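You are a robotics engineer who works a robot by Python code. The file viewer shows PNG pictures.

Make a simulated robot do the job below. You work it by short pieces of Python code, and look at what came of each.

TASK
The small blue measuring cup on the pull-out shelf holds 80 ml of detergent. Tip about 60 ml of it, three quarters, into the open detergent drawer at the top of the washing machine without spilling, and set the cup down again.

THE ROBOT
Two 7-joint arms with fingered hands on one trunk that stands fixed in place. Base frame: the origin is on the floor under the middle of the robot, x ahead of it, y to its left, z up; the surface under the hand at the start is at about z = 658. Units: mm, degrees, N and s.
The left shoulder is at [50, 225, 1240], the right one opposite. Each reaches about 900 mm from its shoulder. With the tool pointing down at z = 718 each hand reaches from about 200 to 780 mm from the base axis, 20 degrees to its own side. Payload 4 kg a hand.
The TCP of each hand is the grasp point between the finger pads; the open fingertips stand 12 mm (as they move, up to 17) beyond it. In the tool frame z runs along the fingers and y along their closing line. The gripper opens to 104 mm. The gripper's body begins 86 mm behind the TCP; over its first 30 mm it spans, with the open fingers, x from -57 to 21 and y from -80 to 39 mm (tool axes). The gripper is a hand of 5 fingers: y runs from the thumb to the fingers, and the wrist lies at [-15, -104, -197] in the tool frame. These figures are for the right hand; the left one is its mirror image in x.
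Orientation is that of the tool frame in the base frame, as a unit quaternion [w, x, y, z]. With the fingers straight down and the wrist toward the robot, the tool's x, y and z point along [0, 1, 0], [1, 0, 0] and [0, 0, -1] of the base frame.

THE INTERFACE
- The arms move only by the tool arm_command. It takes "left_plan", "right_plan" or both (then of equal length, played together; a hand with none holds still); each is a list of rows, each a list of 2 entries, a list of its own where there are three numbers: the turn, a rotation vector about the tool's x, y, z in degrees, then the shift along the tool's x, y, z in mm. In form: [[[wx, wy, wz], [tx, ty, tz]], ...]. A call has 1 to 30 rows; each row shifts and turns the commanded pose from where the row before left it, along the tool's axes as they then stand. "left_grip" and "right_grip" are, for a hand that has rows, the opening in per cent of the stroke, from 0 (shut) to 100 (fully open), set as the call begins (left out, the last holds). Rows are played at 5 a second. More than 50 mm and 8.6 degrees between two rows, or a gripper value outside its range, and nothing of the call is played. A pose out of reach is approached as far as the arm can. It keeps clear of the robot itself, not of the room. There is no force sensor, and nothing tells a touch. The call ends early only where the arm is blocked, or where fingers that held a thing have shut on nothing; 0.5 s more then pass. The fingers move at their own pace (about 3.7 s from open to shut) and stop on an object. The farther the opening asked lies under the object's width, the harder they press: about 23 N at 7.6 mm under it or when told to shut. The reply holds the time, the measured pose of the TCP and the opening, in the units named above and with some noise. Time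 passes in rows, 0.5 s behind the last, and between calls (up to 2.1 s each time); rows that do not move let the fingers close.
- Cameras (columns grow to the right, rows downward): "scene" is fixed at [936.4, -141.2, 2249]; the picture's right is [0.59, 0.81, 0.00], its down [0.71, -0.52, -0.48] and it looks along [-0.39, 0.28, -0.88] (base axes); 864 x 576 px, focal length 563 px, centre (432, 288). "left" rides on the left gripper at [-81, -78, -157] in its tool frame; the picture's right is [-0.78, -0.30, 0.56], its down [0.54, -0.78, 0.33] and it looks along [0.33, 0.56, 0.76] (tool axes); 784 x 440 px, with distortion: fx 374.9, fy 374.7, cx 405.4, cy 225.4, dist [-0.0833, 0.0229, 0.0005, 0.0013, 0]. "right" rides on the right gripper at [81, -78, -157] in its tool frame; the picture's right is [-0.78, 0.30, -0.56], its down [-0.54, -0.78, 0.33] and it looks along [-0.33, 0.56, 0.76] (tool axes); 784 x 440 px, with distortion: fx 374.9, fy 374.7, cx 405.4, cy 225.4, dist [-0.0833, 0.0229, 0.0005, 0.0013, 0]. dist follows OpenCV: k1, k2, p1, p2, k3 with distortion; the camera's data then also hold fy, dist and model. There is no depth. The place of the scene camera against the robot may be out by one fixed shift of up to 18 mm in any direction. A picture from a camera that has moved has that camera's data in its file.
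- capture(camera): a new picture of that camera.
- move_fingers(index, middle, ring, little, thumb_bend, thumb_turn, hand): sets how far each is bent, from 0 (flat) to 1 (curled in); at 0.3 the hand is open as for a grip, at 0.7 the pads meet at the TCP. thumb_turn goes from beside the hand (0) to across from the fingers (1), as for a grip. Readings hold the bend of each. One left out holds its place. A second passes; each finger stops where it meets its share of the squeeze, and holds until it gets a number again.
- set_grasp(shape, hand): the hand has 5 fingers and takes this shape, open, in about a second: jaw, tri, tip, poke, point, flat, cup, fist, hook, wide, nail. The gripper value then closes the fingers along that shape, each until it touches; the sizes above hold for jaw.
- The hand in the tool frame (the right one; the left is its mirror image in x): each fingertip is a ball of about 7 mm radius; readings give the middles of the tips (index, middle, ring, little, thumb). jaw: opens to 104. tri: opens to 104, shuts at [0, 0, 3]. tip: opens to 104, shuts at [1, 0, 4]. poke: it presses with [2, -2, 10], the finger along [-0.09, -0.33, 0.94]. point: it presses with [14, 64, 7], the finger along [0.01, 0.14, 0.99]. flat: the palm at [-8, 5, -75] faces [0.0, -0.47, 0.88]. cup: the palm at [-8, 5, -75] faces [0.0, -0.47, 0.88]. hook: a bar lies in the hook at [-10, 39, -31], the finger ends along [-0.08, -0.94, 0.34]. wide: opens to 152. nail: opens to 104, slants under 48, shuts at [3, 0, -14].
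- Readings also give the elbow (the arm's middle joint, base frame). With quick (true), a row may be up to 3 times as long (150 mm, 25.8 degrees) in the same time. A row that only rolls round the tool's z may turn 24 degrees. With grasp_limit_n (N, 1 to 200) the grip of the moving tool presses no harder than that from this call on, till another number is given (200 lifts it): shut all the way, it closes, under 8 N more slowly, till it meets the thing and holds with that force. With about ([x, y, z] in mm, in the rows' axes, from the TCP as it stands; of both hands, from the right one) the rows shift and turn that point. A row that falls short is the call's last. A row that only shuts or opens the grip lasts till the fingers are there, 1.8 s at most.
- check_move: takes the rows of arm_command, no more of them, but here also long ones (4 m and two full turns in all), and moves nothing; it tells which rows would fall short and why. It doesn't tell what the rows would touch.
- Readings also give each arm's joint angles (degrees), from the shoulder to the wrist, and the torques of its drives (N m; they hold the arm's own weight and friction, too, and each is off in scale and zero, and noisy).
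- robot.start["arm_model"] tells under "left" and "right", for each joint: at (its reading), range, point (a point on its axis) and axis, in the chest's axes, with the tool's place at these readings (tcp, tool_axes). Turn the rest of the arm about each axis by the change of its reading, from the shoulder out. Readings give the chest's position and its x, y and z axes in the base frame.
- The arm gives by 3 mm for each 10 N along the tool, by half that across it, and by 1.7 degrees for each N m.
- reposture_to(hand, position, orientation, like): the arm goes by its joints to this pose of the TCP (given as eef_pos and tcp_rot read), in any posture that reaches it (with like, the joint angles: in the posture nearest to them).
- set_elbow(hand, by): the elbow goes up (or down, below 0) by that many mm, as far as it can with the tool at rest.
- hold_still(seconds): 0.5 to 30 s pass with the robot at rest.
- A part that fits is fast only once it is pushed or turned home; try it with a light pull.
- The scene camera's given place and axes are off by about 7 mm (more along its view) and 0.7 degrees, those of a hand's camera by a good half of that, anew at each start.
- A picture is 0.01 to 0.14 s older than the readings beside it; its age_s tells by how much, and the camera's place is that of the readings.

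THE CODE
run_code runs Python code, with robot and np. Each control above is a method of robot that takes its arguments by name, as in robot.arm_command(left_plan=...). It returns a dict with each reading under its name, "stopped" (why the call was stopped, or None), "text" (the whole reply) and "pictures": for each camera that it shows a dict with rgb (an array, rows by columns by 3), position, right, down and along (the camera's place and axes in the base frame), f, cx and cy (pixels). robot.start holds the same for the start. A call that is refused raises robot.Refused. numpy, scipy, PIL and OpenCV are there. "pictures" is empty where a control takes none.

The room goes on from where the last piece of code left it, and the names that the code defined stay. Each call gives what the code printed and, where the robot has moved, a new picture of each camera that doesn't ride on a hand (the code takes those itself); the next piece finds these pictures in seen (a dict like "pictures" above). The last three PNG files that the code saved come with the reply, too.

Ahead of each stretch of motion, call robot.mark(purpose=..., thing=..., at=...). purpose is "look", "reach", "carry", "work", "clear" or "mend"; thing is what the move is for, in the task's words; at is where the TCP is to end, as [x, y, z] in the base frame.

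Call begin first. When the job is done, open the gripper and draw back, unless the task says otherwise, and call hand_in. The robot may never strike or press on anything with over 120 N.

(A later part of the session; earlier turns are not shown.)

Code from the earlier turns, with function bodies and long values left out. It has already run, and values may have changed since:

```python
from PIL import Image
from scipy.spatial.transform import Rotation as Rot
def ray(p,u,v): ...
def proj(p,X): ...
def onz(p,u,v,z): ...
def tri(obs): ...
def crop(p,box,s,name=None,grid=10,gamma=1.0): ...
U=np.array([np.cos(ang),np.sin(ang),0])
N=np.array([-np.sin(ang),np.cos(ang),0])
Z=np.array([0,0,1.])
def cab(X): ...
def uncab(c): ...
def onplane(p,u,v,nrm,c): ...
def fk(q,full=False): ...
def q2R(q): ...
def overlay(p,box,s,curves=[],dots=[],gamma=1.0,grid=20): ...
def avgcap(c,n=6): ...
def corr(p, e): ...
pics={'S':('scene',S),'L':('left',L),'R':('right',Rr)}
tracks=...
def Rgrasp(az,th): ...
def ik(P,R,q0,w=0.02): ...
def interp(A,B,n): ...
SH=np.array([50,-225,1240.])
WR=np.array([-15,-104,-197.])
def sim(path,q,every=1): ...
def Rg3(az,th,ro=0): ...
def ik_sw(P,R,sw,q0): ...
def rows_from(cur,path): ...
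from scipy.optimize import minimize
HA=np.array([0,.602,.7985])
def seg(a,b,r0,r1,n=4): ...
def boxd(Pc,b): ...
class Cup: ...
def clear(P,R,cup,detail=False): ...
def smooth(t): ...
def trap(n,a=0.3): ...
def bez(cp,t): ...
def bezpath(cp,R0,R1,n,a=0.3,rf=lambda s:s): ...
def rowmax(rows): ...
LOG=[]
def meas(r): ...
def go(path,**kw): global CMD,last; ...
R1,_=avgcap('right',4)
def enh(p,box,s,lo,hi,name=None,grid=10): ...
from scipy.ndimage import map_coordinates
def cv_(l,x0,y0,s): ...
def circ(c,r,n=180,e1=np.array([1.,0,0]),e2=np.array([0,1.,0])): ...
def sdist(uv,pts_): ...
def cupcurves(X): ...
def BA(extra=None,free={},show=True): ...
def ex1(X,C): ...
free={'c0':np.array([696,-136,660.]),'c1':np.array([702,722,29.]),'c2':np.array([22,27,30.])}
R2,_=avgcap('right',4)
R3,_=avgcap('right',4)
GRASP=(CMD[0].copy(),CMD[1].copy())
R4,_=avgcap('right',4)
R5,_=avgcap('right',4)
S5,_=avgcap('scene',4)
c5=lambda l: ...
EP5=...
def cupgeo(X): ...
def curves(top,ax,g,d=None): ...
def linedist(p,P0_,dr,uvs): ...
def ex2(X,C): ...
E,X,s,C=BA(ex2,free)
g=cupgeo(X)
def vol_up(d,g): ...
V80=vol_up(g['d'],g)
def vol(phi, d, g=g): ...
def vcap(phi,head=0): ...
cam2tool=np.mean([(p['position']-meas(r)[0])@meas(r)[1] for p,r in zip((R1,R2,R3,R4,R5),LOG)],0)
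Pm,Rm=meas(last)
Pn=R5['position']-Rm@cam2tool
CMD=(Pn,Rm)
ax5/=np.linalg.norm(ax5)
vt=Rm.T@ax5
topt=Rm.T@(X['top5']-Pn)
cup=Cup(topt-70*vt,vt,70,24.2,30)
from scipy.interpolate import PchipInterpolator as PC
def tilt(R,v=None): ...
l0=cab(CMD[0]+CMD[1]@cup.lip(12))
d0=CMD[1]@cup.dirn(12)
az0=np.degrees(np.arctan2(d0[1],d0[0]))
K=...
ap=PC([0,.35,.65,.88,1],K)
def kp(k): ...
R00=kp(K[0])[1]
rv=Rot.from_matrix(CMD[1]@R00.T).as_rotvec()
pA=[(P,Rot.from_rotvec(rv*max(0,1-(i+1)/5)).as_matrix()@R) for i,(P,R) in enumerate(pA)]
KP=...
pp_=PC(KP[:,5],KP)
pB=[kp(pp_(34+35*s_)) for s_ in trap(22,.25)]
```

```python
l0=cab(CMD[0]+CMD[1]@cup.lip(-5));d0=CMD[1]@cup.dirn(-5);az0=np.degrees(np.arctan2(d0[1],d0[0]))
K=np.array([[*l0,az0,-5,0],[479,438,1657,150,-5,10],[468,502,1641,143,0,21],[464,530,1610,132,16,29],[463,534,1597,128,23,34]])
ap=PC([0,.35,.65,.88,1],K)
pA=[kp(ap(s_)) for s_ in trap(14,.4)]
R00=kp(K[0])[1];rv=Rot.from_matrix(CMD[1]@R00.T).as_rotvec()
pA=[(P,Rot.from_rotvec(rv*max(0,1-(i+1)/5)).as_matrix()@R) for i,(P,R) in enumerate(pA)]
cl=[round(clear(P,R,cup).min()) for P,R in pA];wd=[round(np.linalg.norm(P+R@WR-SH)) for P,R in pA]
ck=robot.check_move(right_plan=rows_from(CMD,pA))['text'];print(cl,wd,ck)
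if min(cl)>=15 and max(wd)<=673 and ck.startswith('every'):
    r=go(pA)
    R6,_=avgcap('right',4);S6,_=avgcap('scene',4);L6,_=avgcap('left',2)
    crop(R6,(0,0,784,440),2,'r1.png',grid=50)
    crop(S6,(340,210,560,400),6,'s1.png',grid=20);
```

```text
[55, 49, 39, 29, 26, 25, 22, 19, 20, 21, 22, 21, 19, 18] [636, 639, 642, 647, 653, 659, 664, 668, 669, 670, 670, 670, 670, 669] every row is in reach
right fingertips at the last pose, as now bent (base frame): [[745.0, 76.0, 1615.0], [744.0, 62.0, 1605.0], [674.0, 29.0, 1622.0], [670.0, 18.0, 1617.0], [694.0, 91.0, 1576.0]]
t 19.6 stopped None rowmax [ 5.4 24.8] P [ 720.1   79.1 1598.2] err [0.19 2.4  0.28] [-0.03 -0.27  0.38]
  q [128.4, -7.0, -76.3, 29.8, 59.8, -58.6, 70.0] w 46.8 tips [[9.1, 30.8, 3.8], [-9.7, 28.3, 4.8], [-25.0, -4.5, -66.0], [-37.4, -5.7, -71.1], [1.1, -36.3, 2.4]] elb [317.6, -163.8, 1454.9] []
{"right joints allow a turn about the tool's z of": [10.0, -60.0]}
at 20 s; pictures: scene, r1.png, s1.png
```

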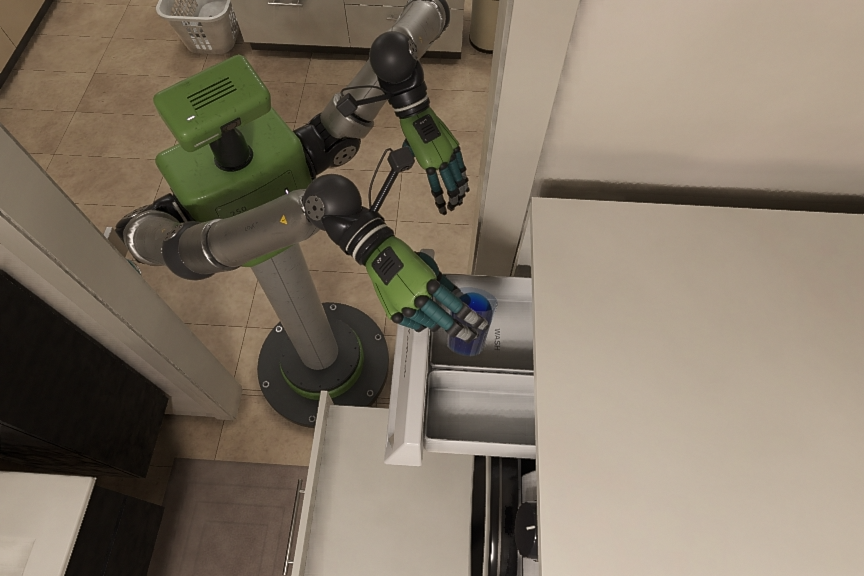

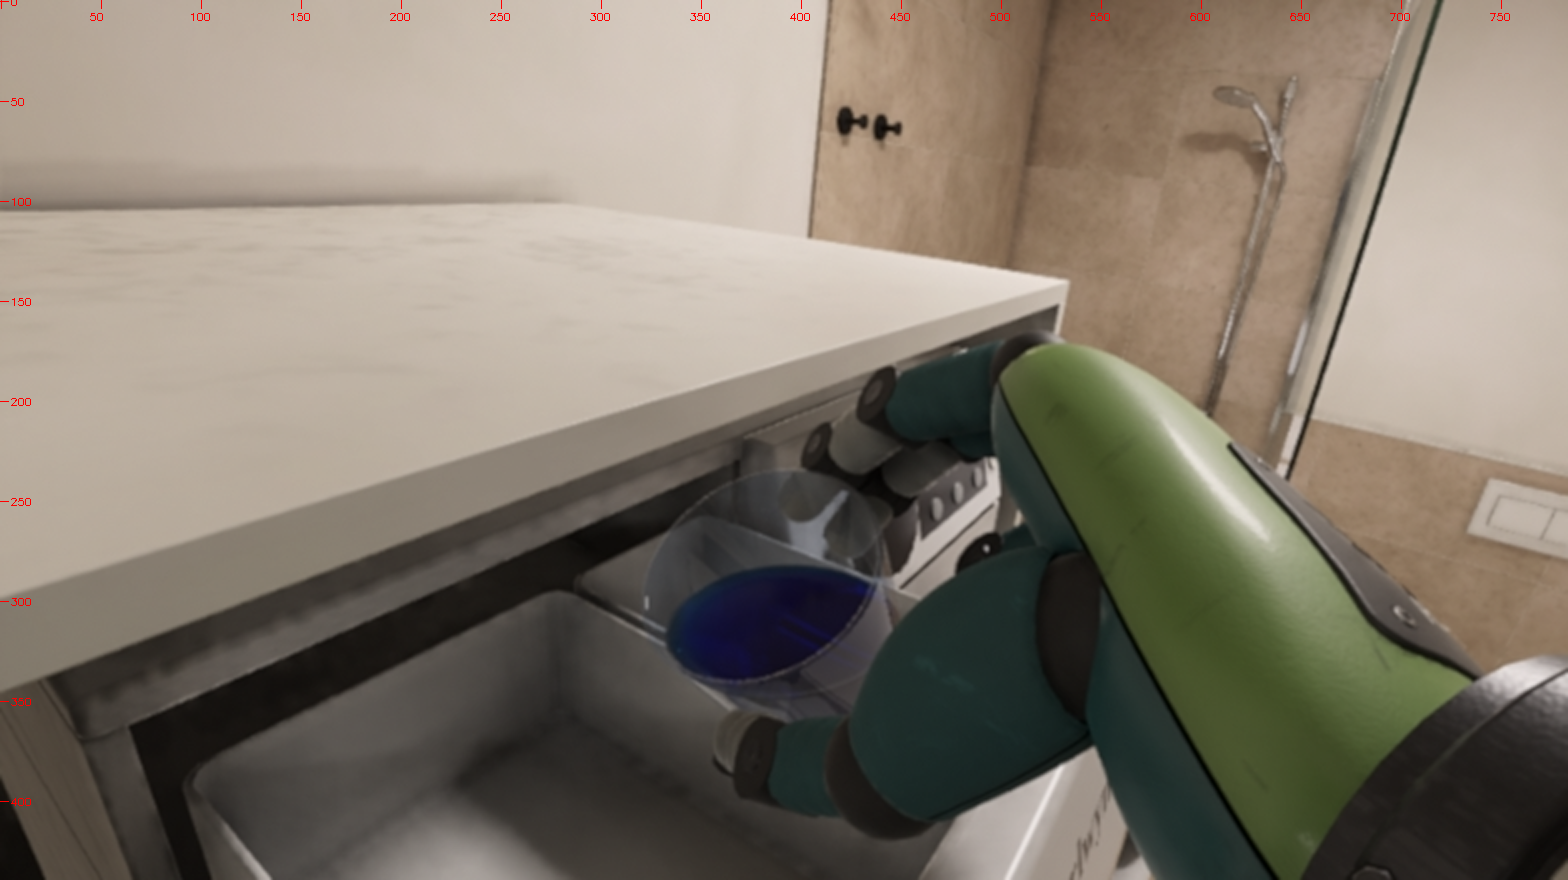

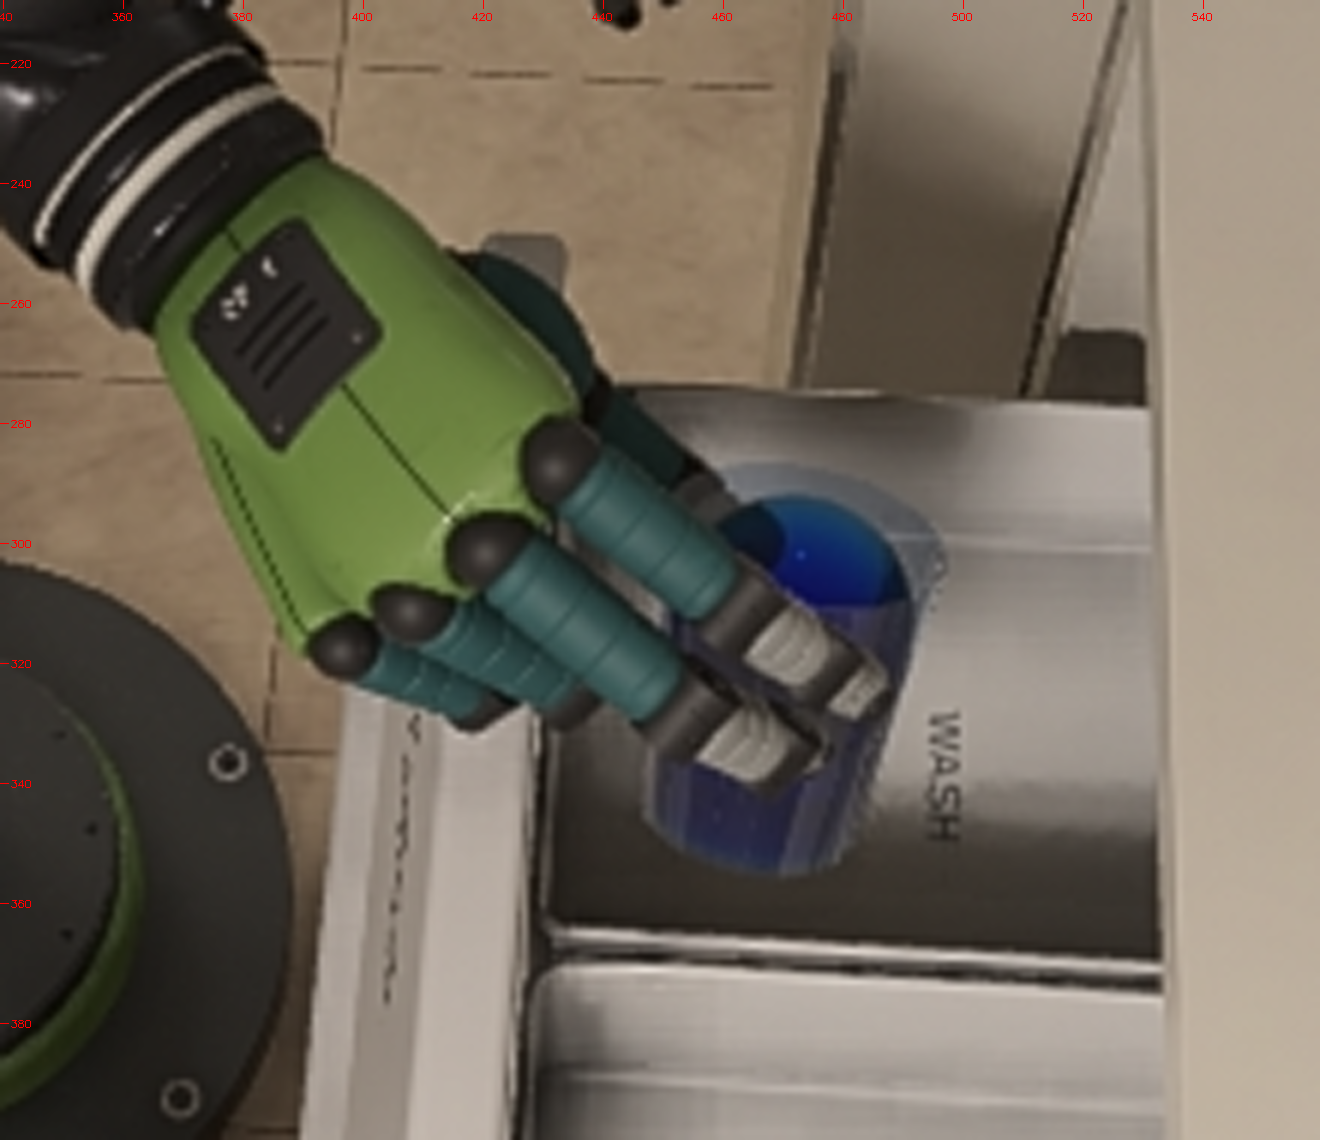

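```python
from scipy.optimize import brentq
print([cab(onz(C['L'],*q_,0)).round() for q_ in [(593,393),(593,403),(600,380),(608,343),(598,316)]])
P_,R_=pB[-1];print('cam at end',cab(P_+R_@cam2tool))
Mc=lambda p:np.stack([p['right'],p['down'],p['along']],1)
topc=(X['top5']-C['R5']['position'])@Mc(C['R5']);axc=ax5@Mc(C['R5'])
def state(Rp):
    c=corr(Rp,E['right']);top=c['position']+Mc(c)@topc;ax=Mc(c)@axc;ax/=np.linalg.norm(ax);return c,top,ax,np.degrees(np.arccos(ax[2]))
def show(Rp,Sp,vols,name='fit.png',sbox=(425,265,525,365)):
    c,top,ax,phi=state(Rp);dn=-Z+ax*ax[2];dn/=np.linalg.norm(dn)
    print('phi',phi,'lip',cab(top+dn*30))
    cs=[curves(top,ax,g,brentq(lambda d:vol(phi,d)-v,-20,90))['liq'] for v in vols];c0=curves(top,ax,g)
    cs+=[c0['rim'],c0['boto']]
    a=overlay(c,(310,225,470,385),5,cs,gamma=.6);b=overlay(corr(Sp,E['scene']),sbox,8,cs,gamma=.6)
    a2=overlay(c,(310,225,470,385),5,[],gamma=.6);b2=overlay(corr(Sp,E['scene']),sbox,8,[],gamma=.6)
    Image.fromarray(np.vstack([np.hstack([a,b]),np.hstack([a2,b2])])).save(name)
show(R6,S6,[80])
```

```text
[array([ 60., 558.,   0.]), array([ 26., 552.,   0.]), array([112., 544.,   0.]), array([250., 540.,   0.]), array([341., 591.,   0.])]
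cam at end [ 316.39  460.12 1631.55]
phi 34.034352629514764 lip [ 460.75  534.01 1595.64]
at 20 s; pictures: fit.png
```

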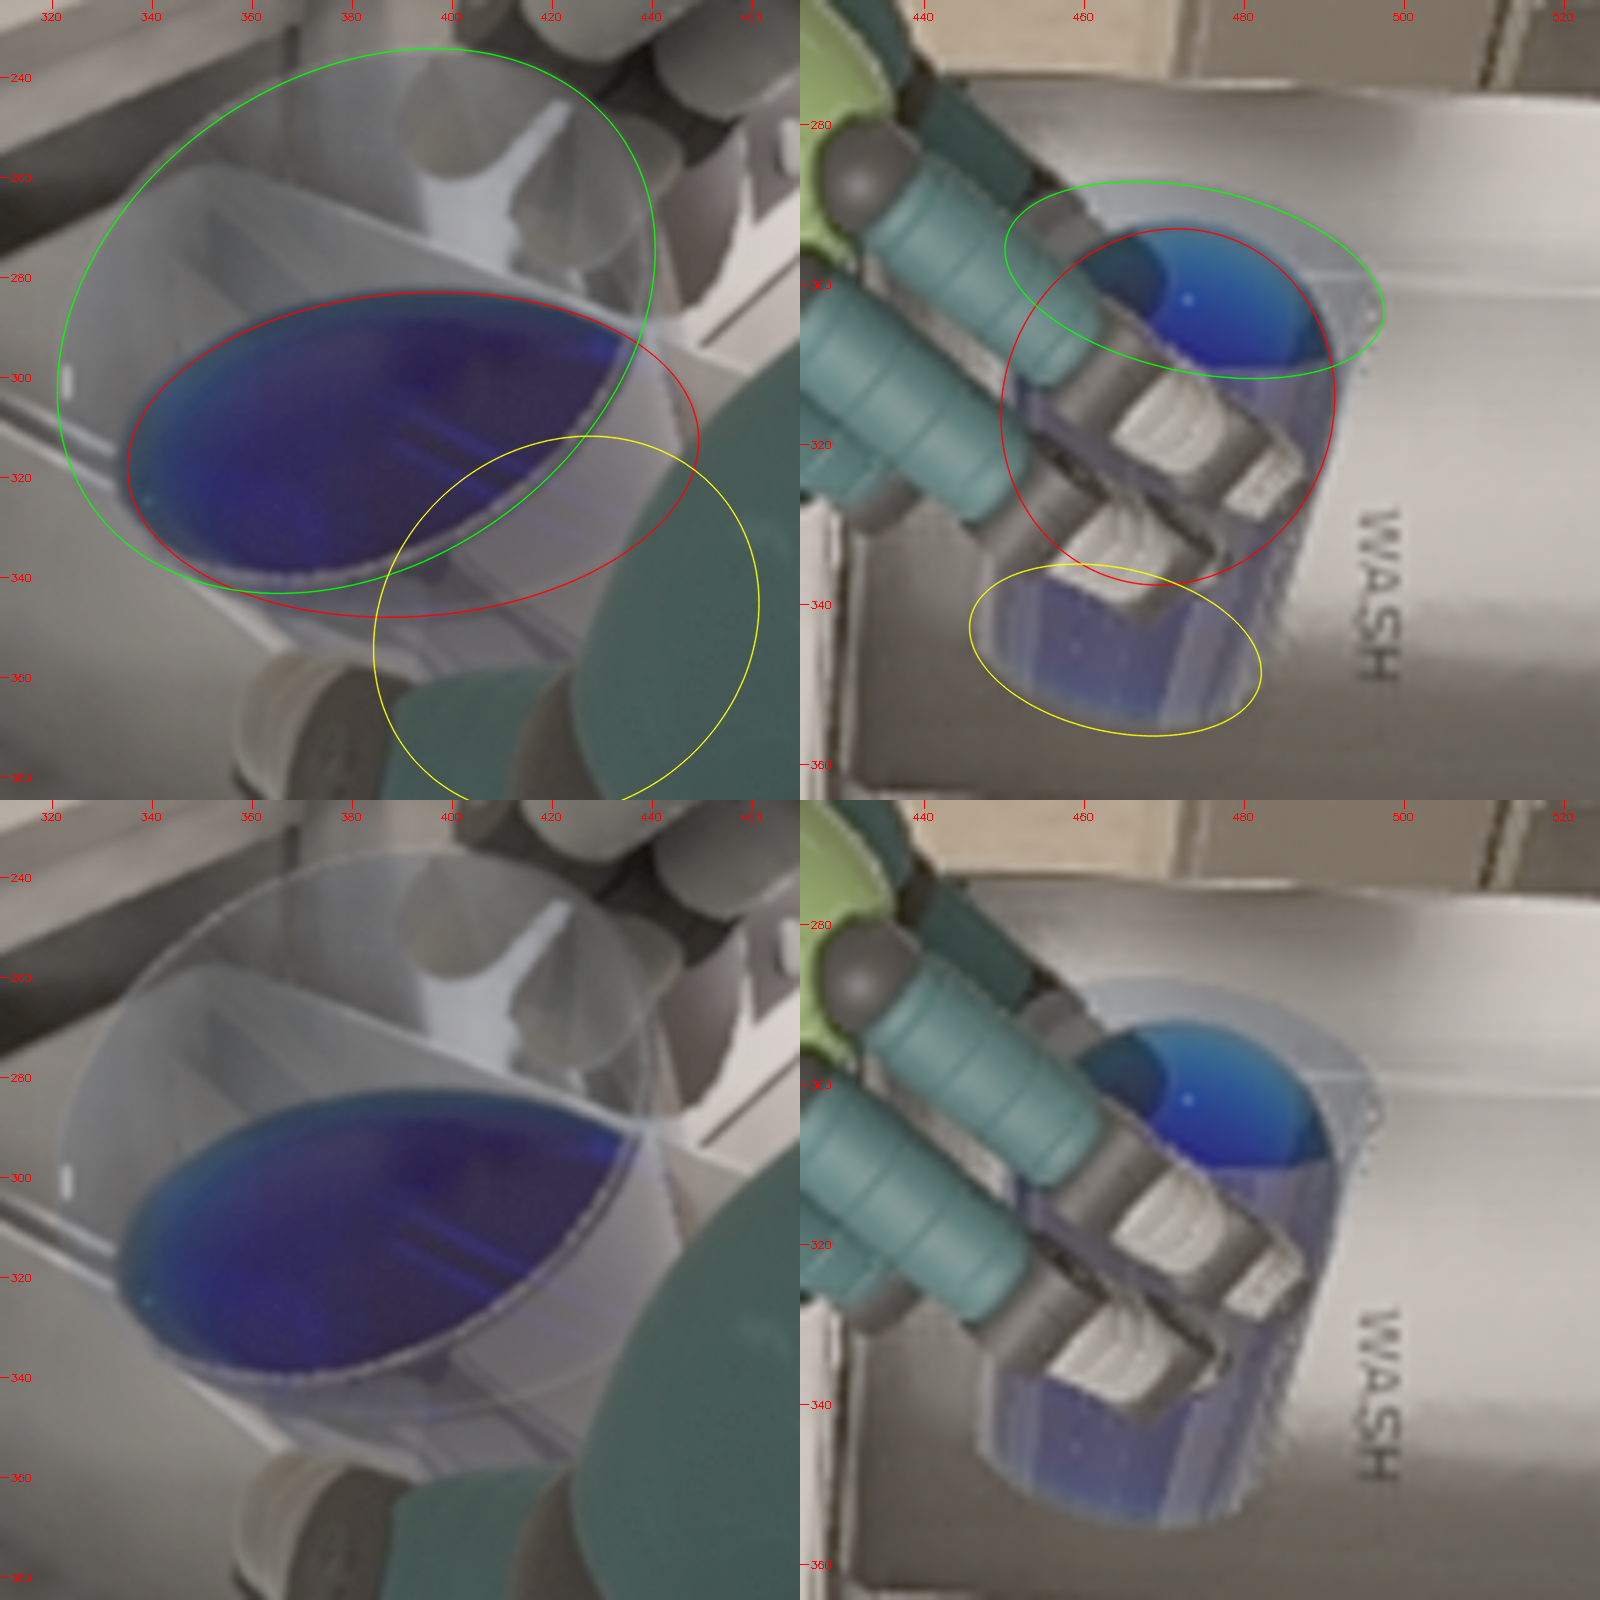

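```python
off=uncab([3,0,1])
KP[0,2]=1597;pp_=PC(KP[:,5],KP)
def pourpose(phi):
    P,R=kp(pp_(phi));return P+off*min(1,(phi-34)/8),R
pB=[pourpose(34+34*s_) for s_ in trap(22,.25)]
robot.mark(purpose='work',thing='detergent into the open detergent drawer',at=pB[-1][0].round().tolist())
r=go(pB)
R7,_=avgcap('right',1);S7,_=avgcap('scene',1)
crop(R7,(0,0,784,440),2,'r1.png',grid=50,gamma=.7)
show(R7,S7,[25])
```

```text
t 24.1 stopped None rowmax [2.  1.3] P [ 723.4   89.3 1599. ] err [ 0.07  2.   -2.1 ] [ 0.29 -0.2   0.56]
  q [129.6, -6.3, -86.4, 36.2, 54.8, -50.3, 51.5] w 46.9 tips [[9.5, 29.1, 3.1], [-9.7, 28.3, 4.8], [-25.0, -4.5, -66.0], [-37.4, -5.7, -71.1], [0.4, -35.8, 2.6]] elb [317.0, -168.6, 1462.2] []
{"right joints allow a turn about the tool's z of": [20.0, -40.0]}
phi 67.82281964210138 lip [ 465.04  543.88 1577.85]
at 25 s; pictures: scene, r1.png, fit.png
```

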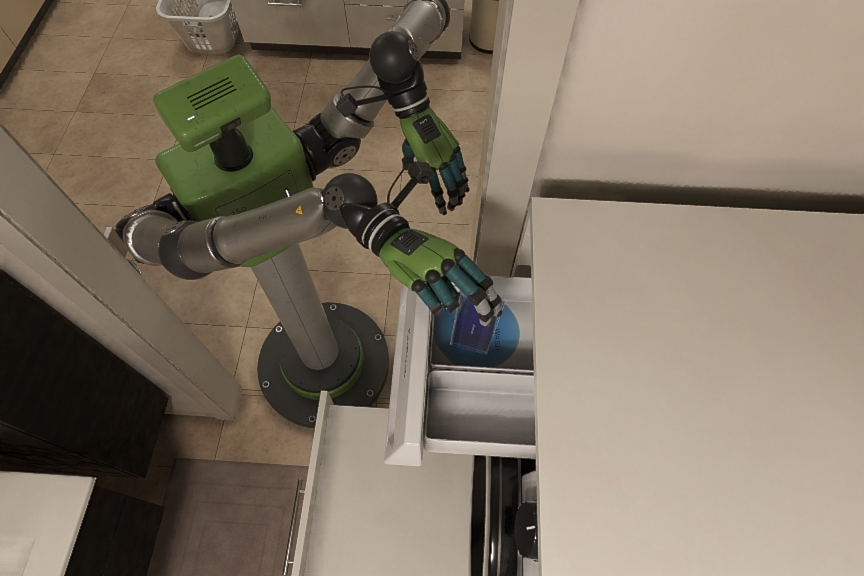

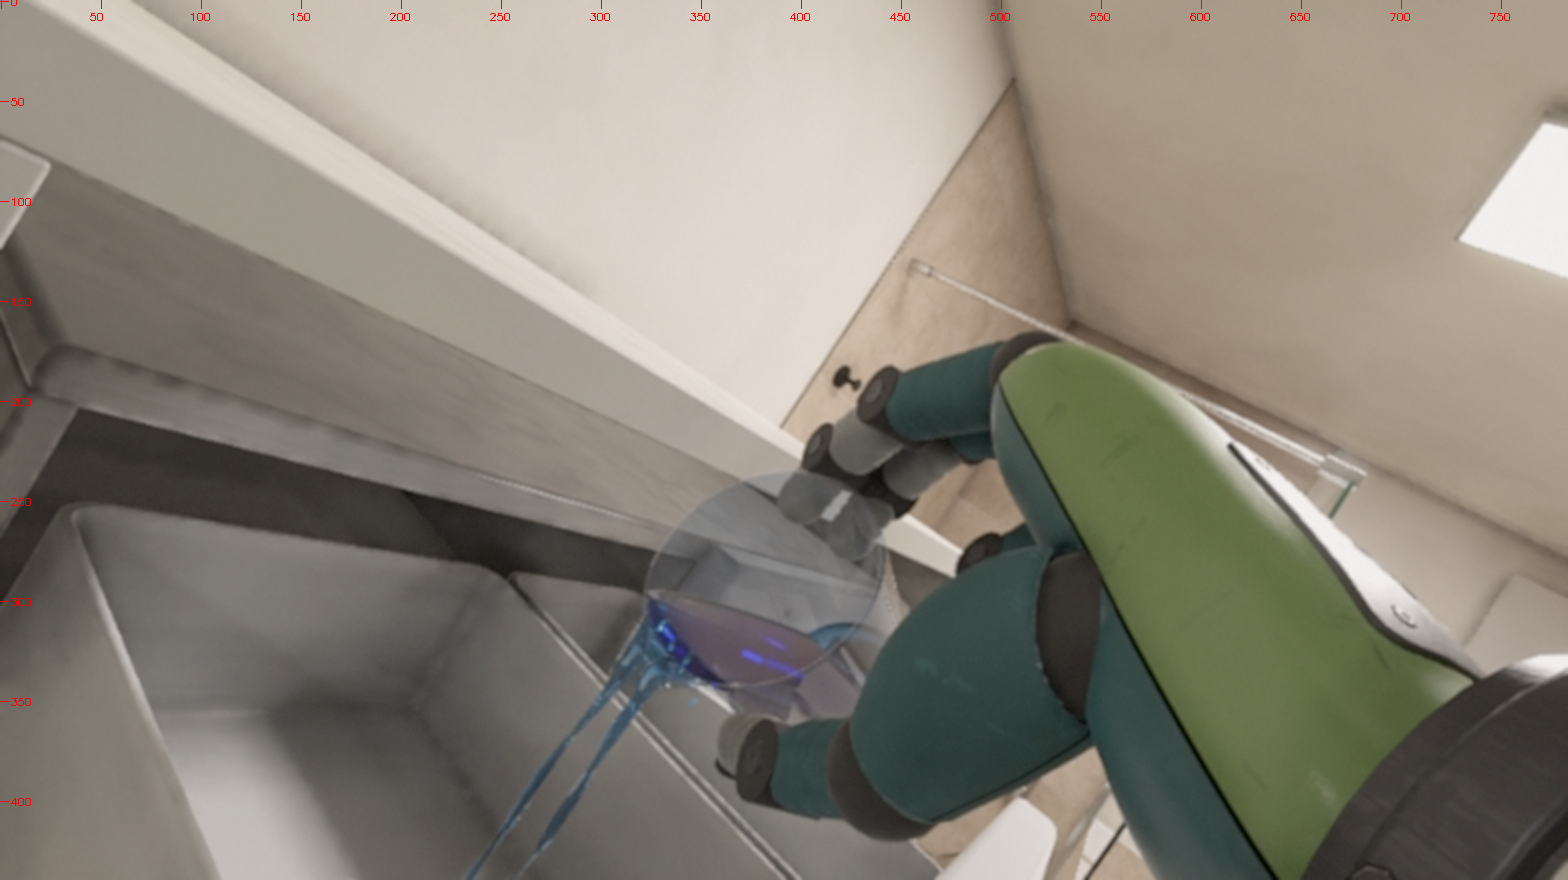

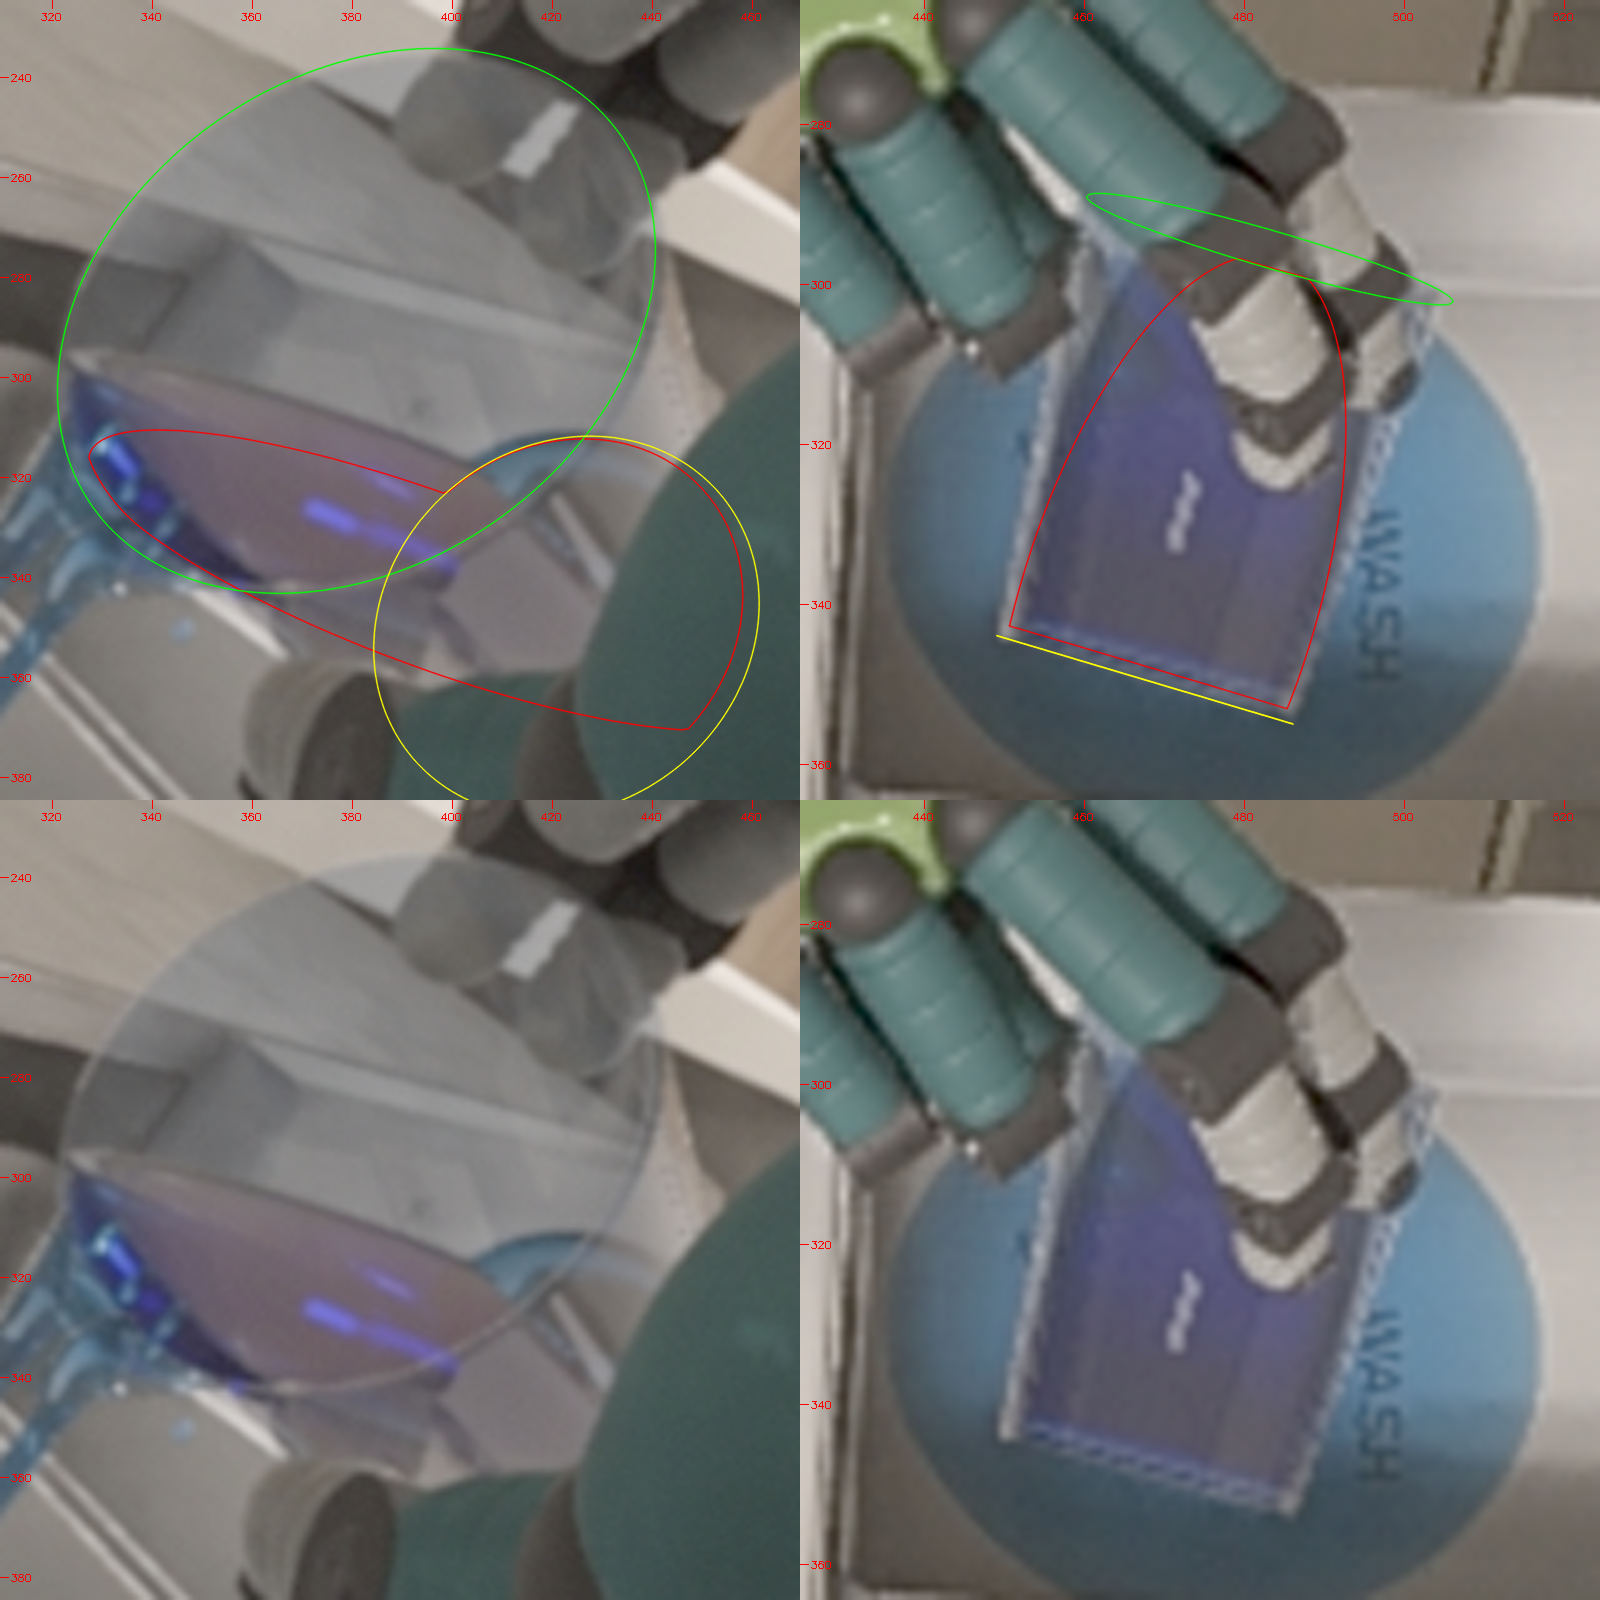

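```python
def levelvol(Rp,uvs):
    c,top,ax,phi=state(Rp);k=(g['ri']-g['rb'])/g['H'];out=[]
    for u,v in uvs:
        o,d=ray(c,u,v)
        def f(t):
            w=o+d*t-top;s_=-(w@ax);return np.linalg.norm(w+ax*s_)-(g['ri']-k*s_)
        ts=np.linspace(130,300,341);fs=np.array([f(t) for t in ts]);ii=np.where((fs[:-1]<0)&(fs[1:]>=0))[0]
        if len(ii)==0: continue
        P=o+d*brentq(f,ts[ii[0]],ts[ii[0]+1]);dd=top[2]-P[2]
        out.append((round(vol(phi,dd),1),round(float(g['ri']*np.sin(np.radians(phi))-dd),1),round(float(-(P-top)@ax))))
    return out
print('R6',levelvol(R6,cv_([(150,385),(250,315),(350,292),(450,290),(550,308)],310,225,5)))
print('R7',levelvol(R7,cv_([(100,351),(200,362),(300,390),(400,430),(465,460)],310,225,5)))
R8,_=avgcap('right',3);S8,_=avgcap('scene',3)
crop(R8,(0,0,784,440),2,'r1.png',grid=50,gamma=.7)
show(R8,S8,[30])
```

```text
R6 [(83.3, -3.7, 13), (84.2, -3.4, 22), (82.7, -4.0, 30), (80.8, -4.7, 36), (78.8, -5.5, 41)]
R7 [(41.0, 5.8, 4), (43.6, 6.5, 19), (44.1, 6.7, 36), (42.5, 6.2, 53), (40.9, 5.7, 65)]
phi 67.7932115671363 lip [ 465.19  543.89 1577.75]
at 30 s; pictures: r1.png, fit.png
```

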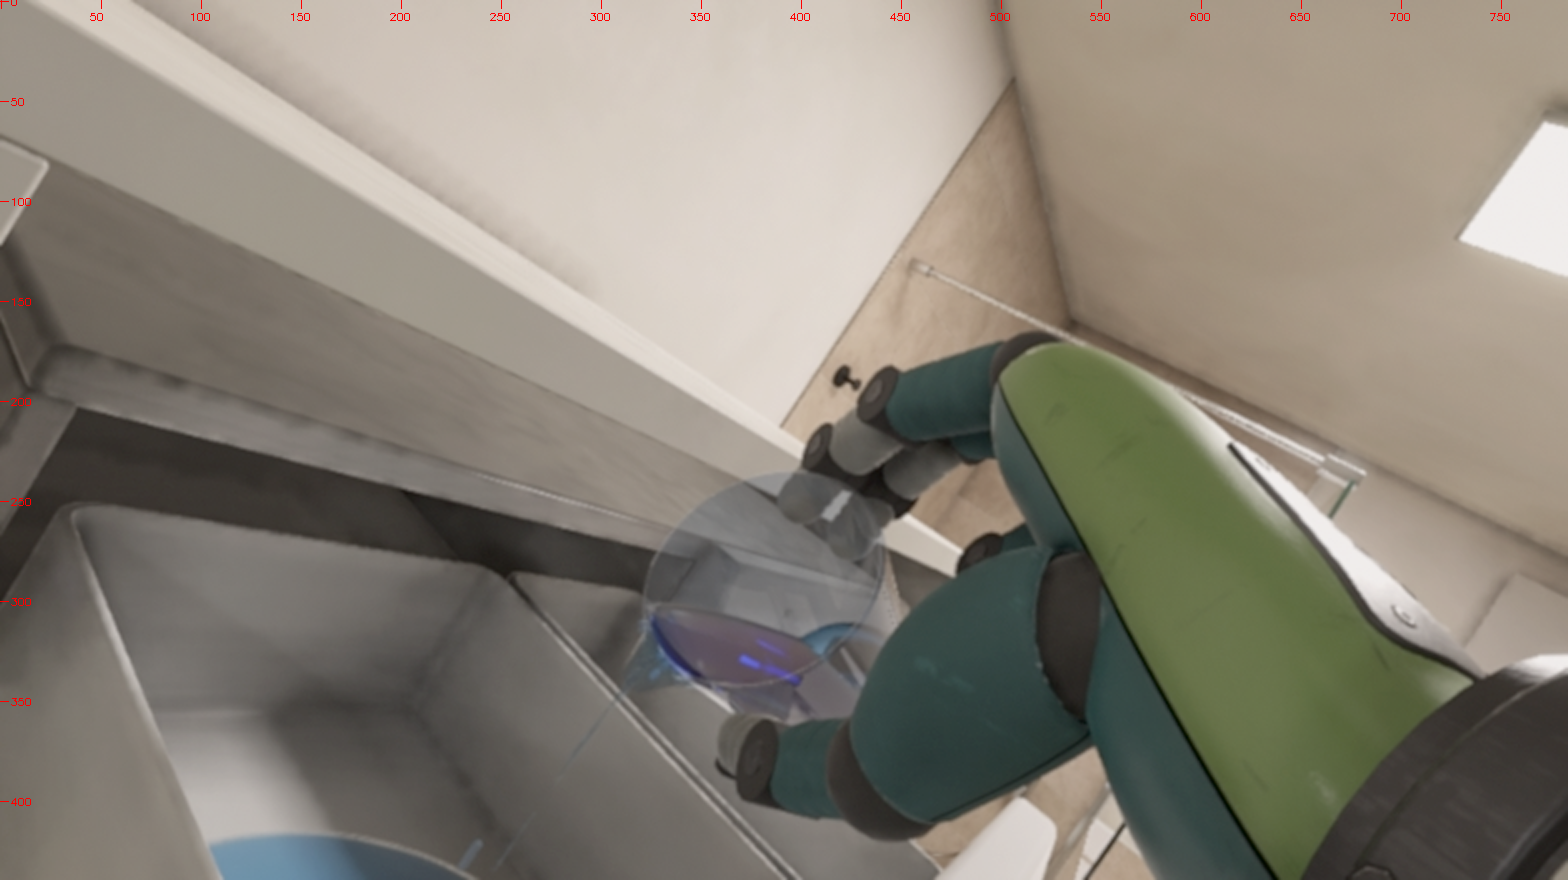

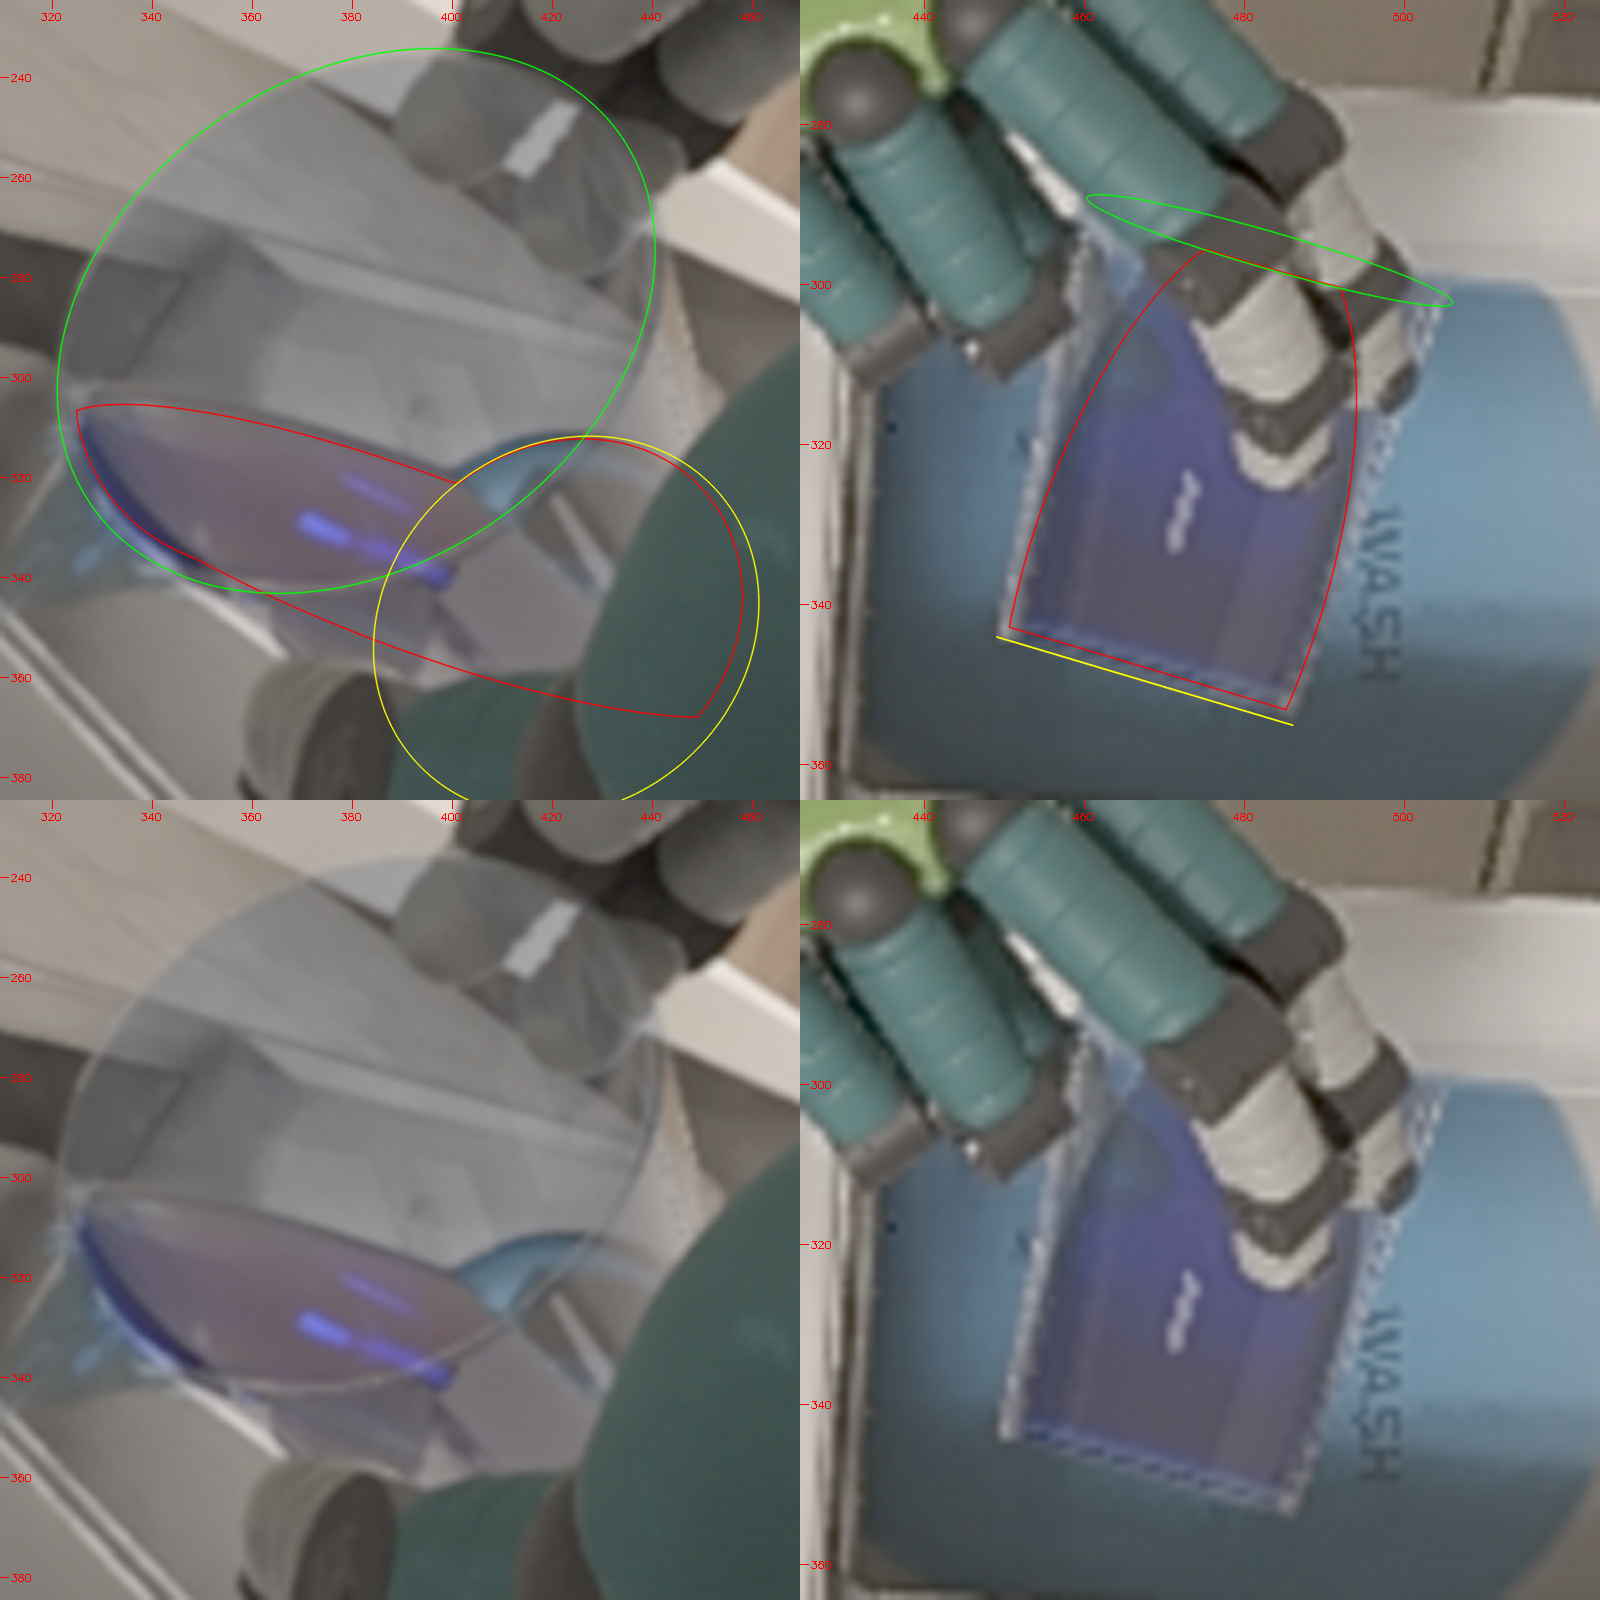

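```python
def autolevel(Rp):
    c,top,ax,phi=state(Rp);im=Rp['rgb'][...,1].astype(float);res=[]
    d0=g['ri']*np.sin(np.radians(phi));hs=np.arange(-1,10,.1)
    for h in hs:
        Lq=curves(top,ax,g,d0-h)['liq'];s_=-(Lq-top)@ax;rad=Lq-top+ax*s_[:,None]
        side=np.cross(ax,Z);side*=np.sign(side@c['along'])
        m=(s_>15)&(s_<55)&(rad@side>0);uv=proj(c,Lq[m]);o=np.argsort(uv[:,0]);uv=uv[o]
        us=np.linspace(uv[0,0],uv[-1,0],40);vs=np.interp(us,uv[:,0],uv[:,1])
        res.append((map_coordinates(im,[vs-1,us],order=1)-map_coordinates(im,[vs+1,us],order=1)).mean())
    h=hs[int(np.argmax(res))];return round(phi,1),round(h,1),round(vol(phi,d0-h),1),round(max(res),1)
print(autolevel(R7),autolevel(R8))
R9,_=avgcap('right',1);a9=autolevel(R9);print(a9)
if a9[2]>27:
    r=go([pourpose(68+5*s_) for s_ in trap(5,.4)]+[pourpose(73)]*3)
    R10,_=avgcap('right',1);print(autolevel(R10))
    crop(R10,(0,0,784,440),2,'r1.png',grid=50,gamma=.7)
```

```text
(np.float64(67.8), np.float64(5.9), 41.4, np.float64(21.0)) (np.float64(67.8), np.float64(3.5), 33.8, np.float64(22.8))
(np.float64(67.8), np.float64(3.2), 32.9, np.float64(25.9))
t 34.3 stopped None rowmax [1.6 0.9] P [ 721.1   88.9 1602.6] err [-0.88 -0.06 -0.55] [0.07 0.03 0.33]
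  q [130.7, -6.5, -89.6, 36.5, 55.7, -49.0, 48.9] w 46.9 tips [[9.5, 29.1, 3.1], [-9.7, 28.3, 4.8], [-25.0, -4.5, -66.0], [-37.4, -5.7, -71.1], [0.4, -35.8, 2.6]] elb [309.4, -164.3, 1465.3] []
{"right joints allow a turn about the tool's z of": [20.0, -30.0]}
(np.float64(72.8), np.float64(4.4), 25.9, np.float64(12.8))
at 35 s; pictures: scene, r1.png
```

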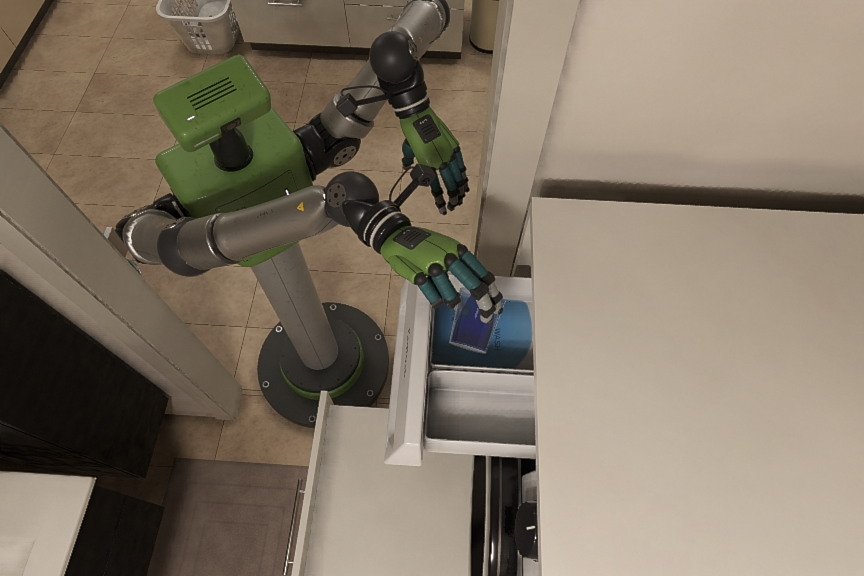

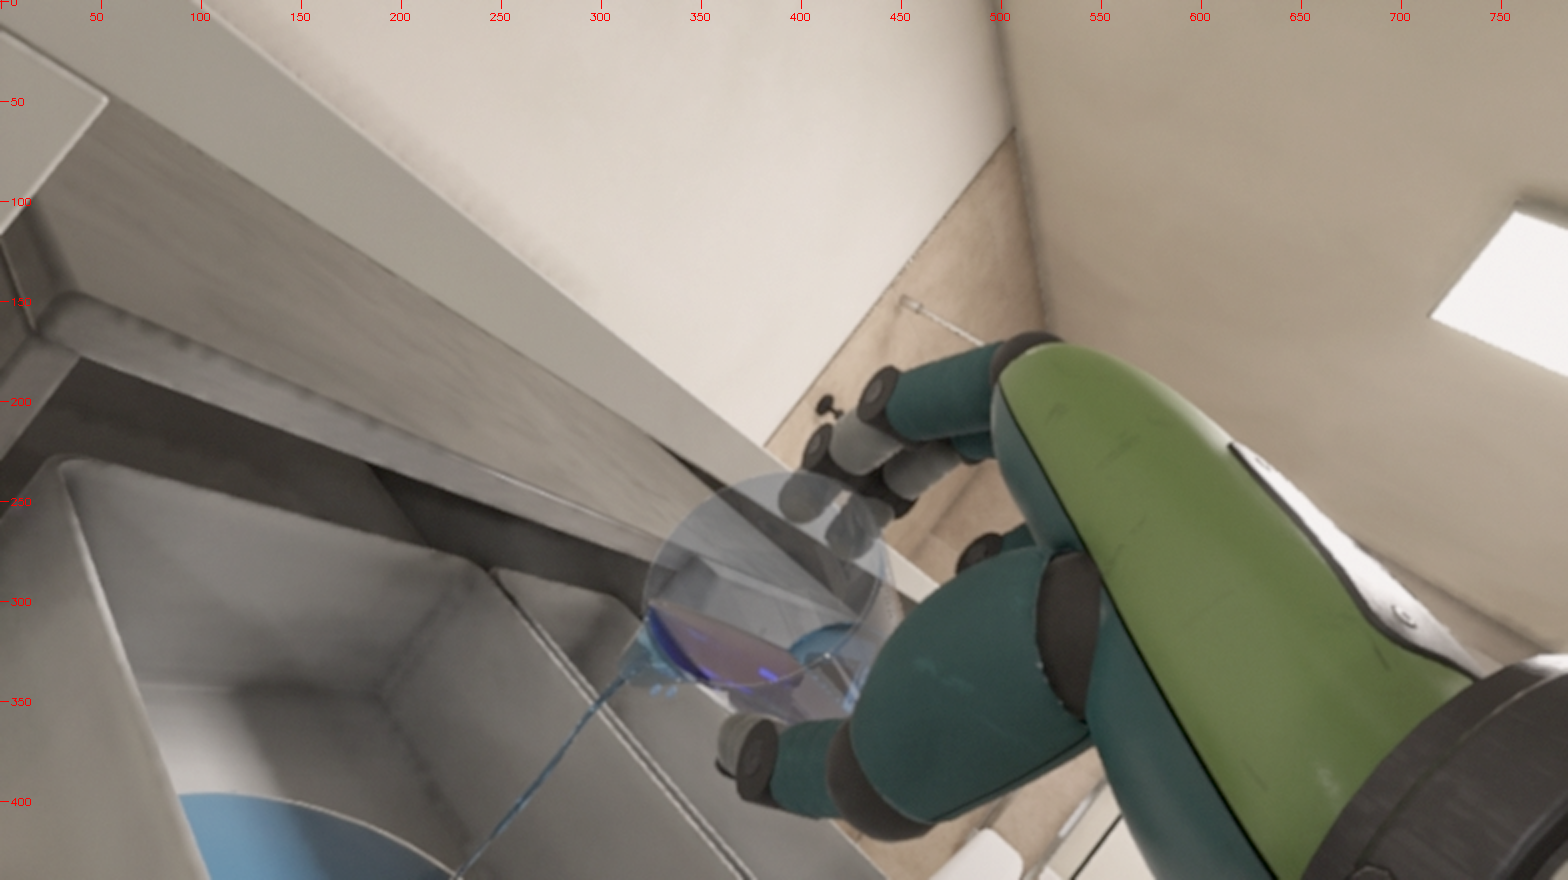

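```python
R11,_=avgcap('right',1);a=autolevel(R11);print(a)
if a[2]>23.6:
    robot.hold_still(seconds=1.0);R11,_=avgcap('right',1);a=autolevel(R11);print(a)
if a[2]<25:
    r=go([pourpose(73-39*s_) for s_ in trap(10,.35)])
    R12,_=avgcap('right',2);S12,_=avgcap('scene',2)
    crop(R12,(0,0,784,440),2,'r1.png',grid=50,gamma=.7)
    show(R12,S12,[20])
```

```text
(np.float64(72.8), np.float64(3.4), 23.0, np.float64(13.9))
t 40.5 stopped None rowmax [5.8 3. ] P [ 720.8   77.1 1596.5] err [ 0.89  0.4  -1.42] [-0.14  0.14  0.28]
  q [129.0, -7.5, -78.2, 28.3, 62.2, -58.2, 69.4] w 46.9 tips [[9.5, 29.1, 3.1], [-9.7, 28.3, 4.8], [-25.0, -4.5, -66.0], [-37.4, -5.7, -71.1], [0.4, -35.8, 2.6]] elb [316.2, -157.6, 1461.9] []
{"right joints allow a turn about the tool's z of": [10.0, -60.0]}
phi 33.90444866263514 lip [ 462.45  534.82 1597.25]
at 40 s; pictures: scene, r1.png, fit.png
```

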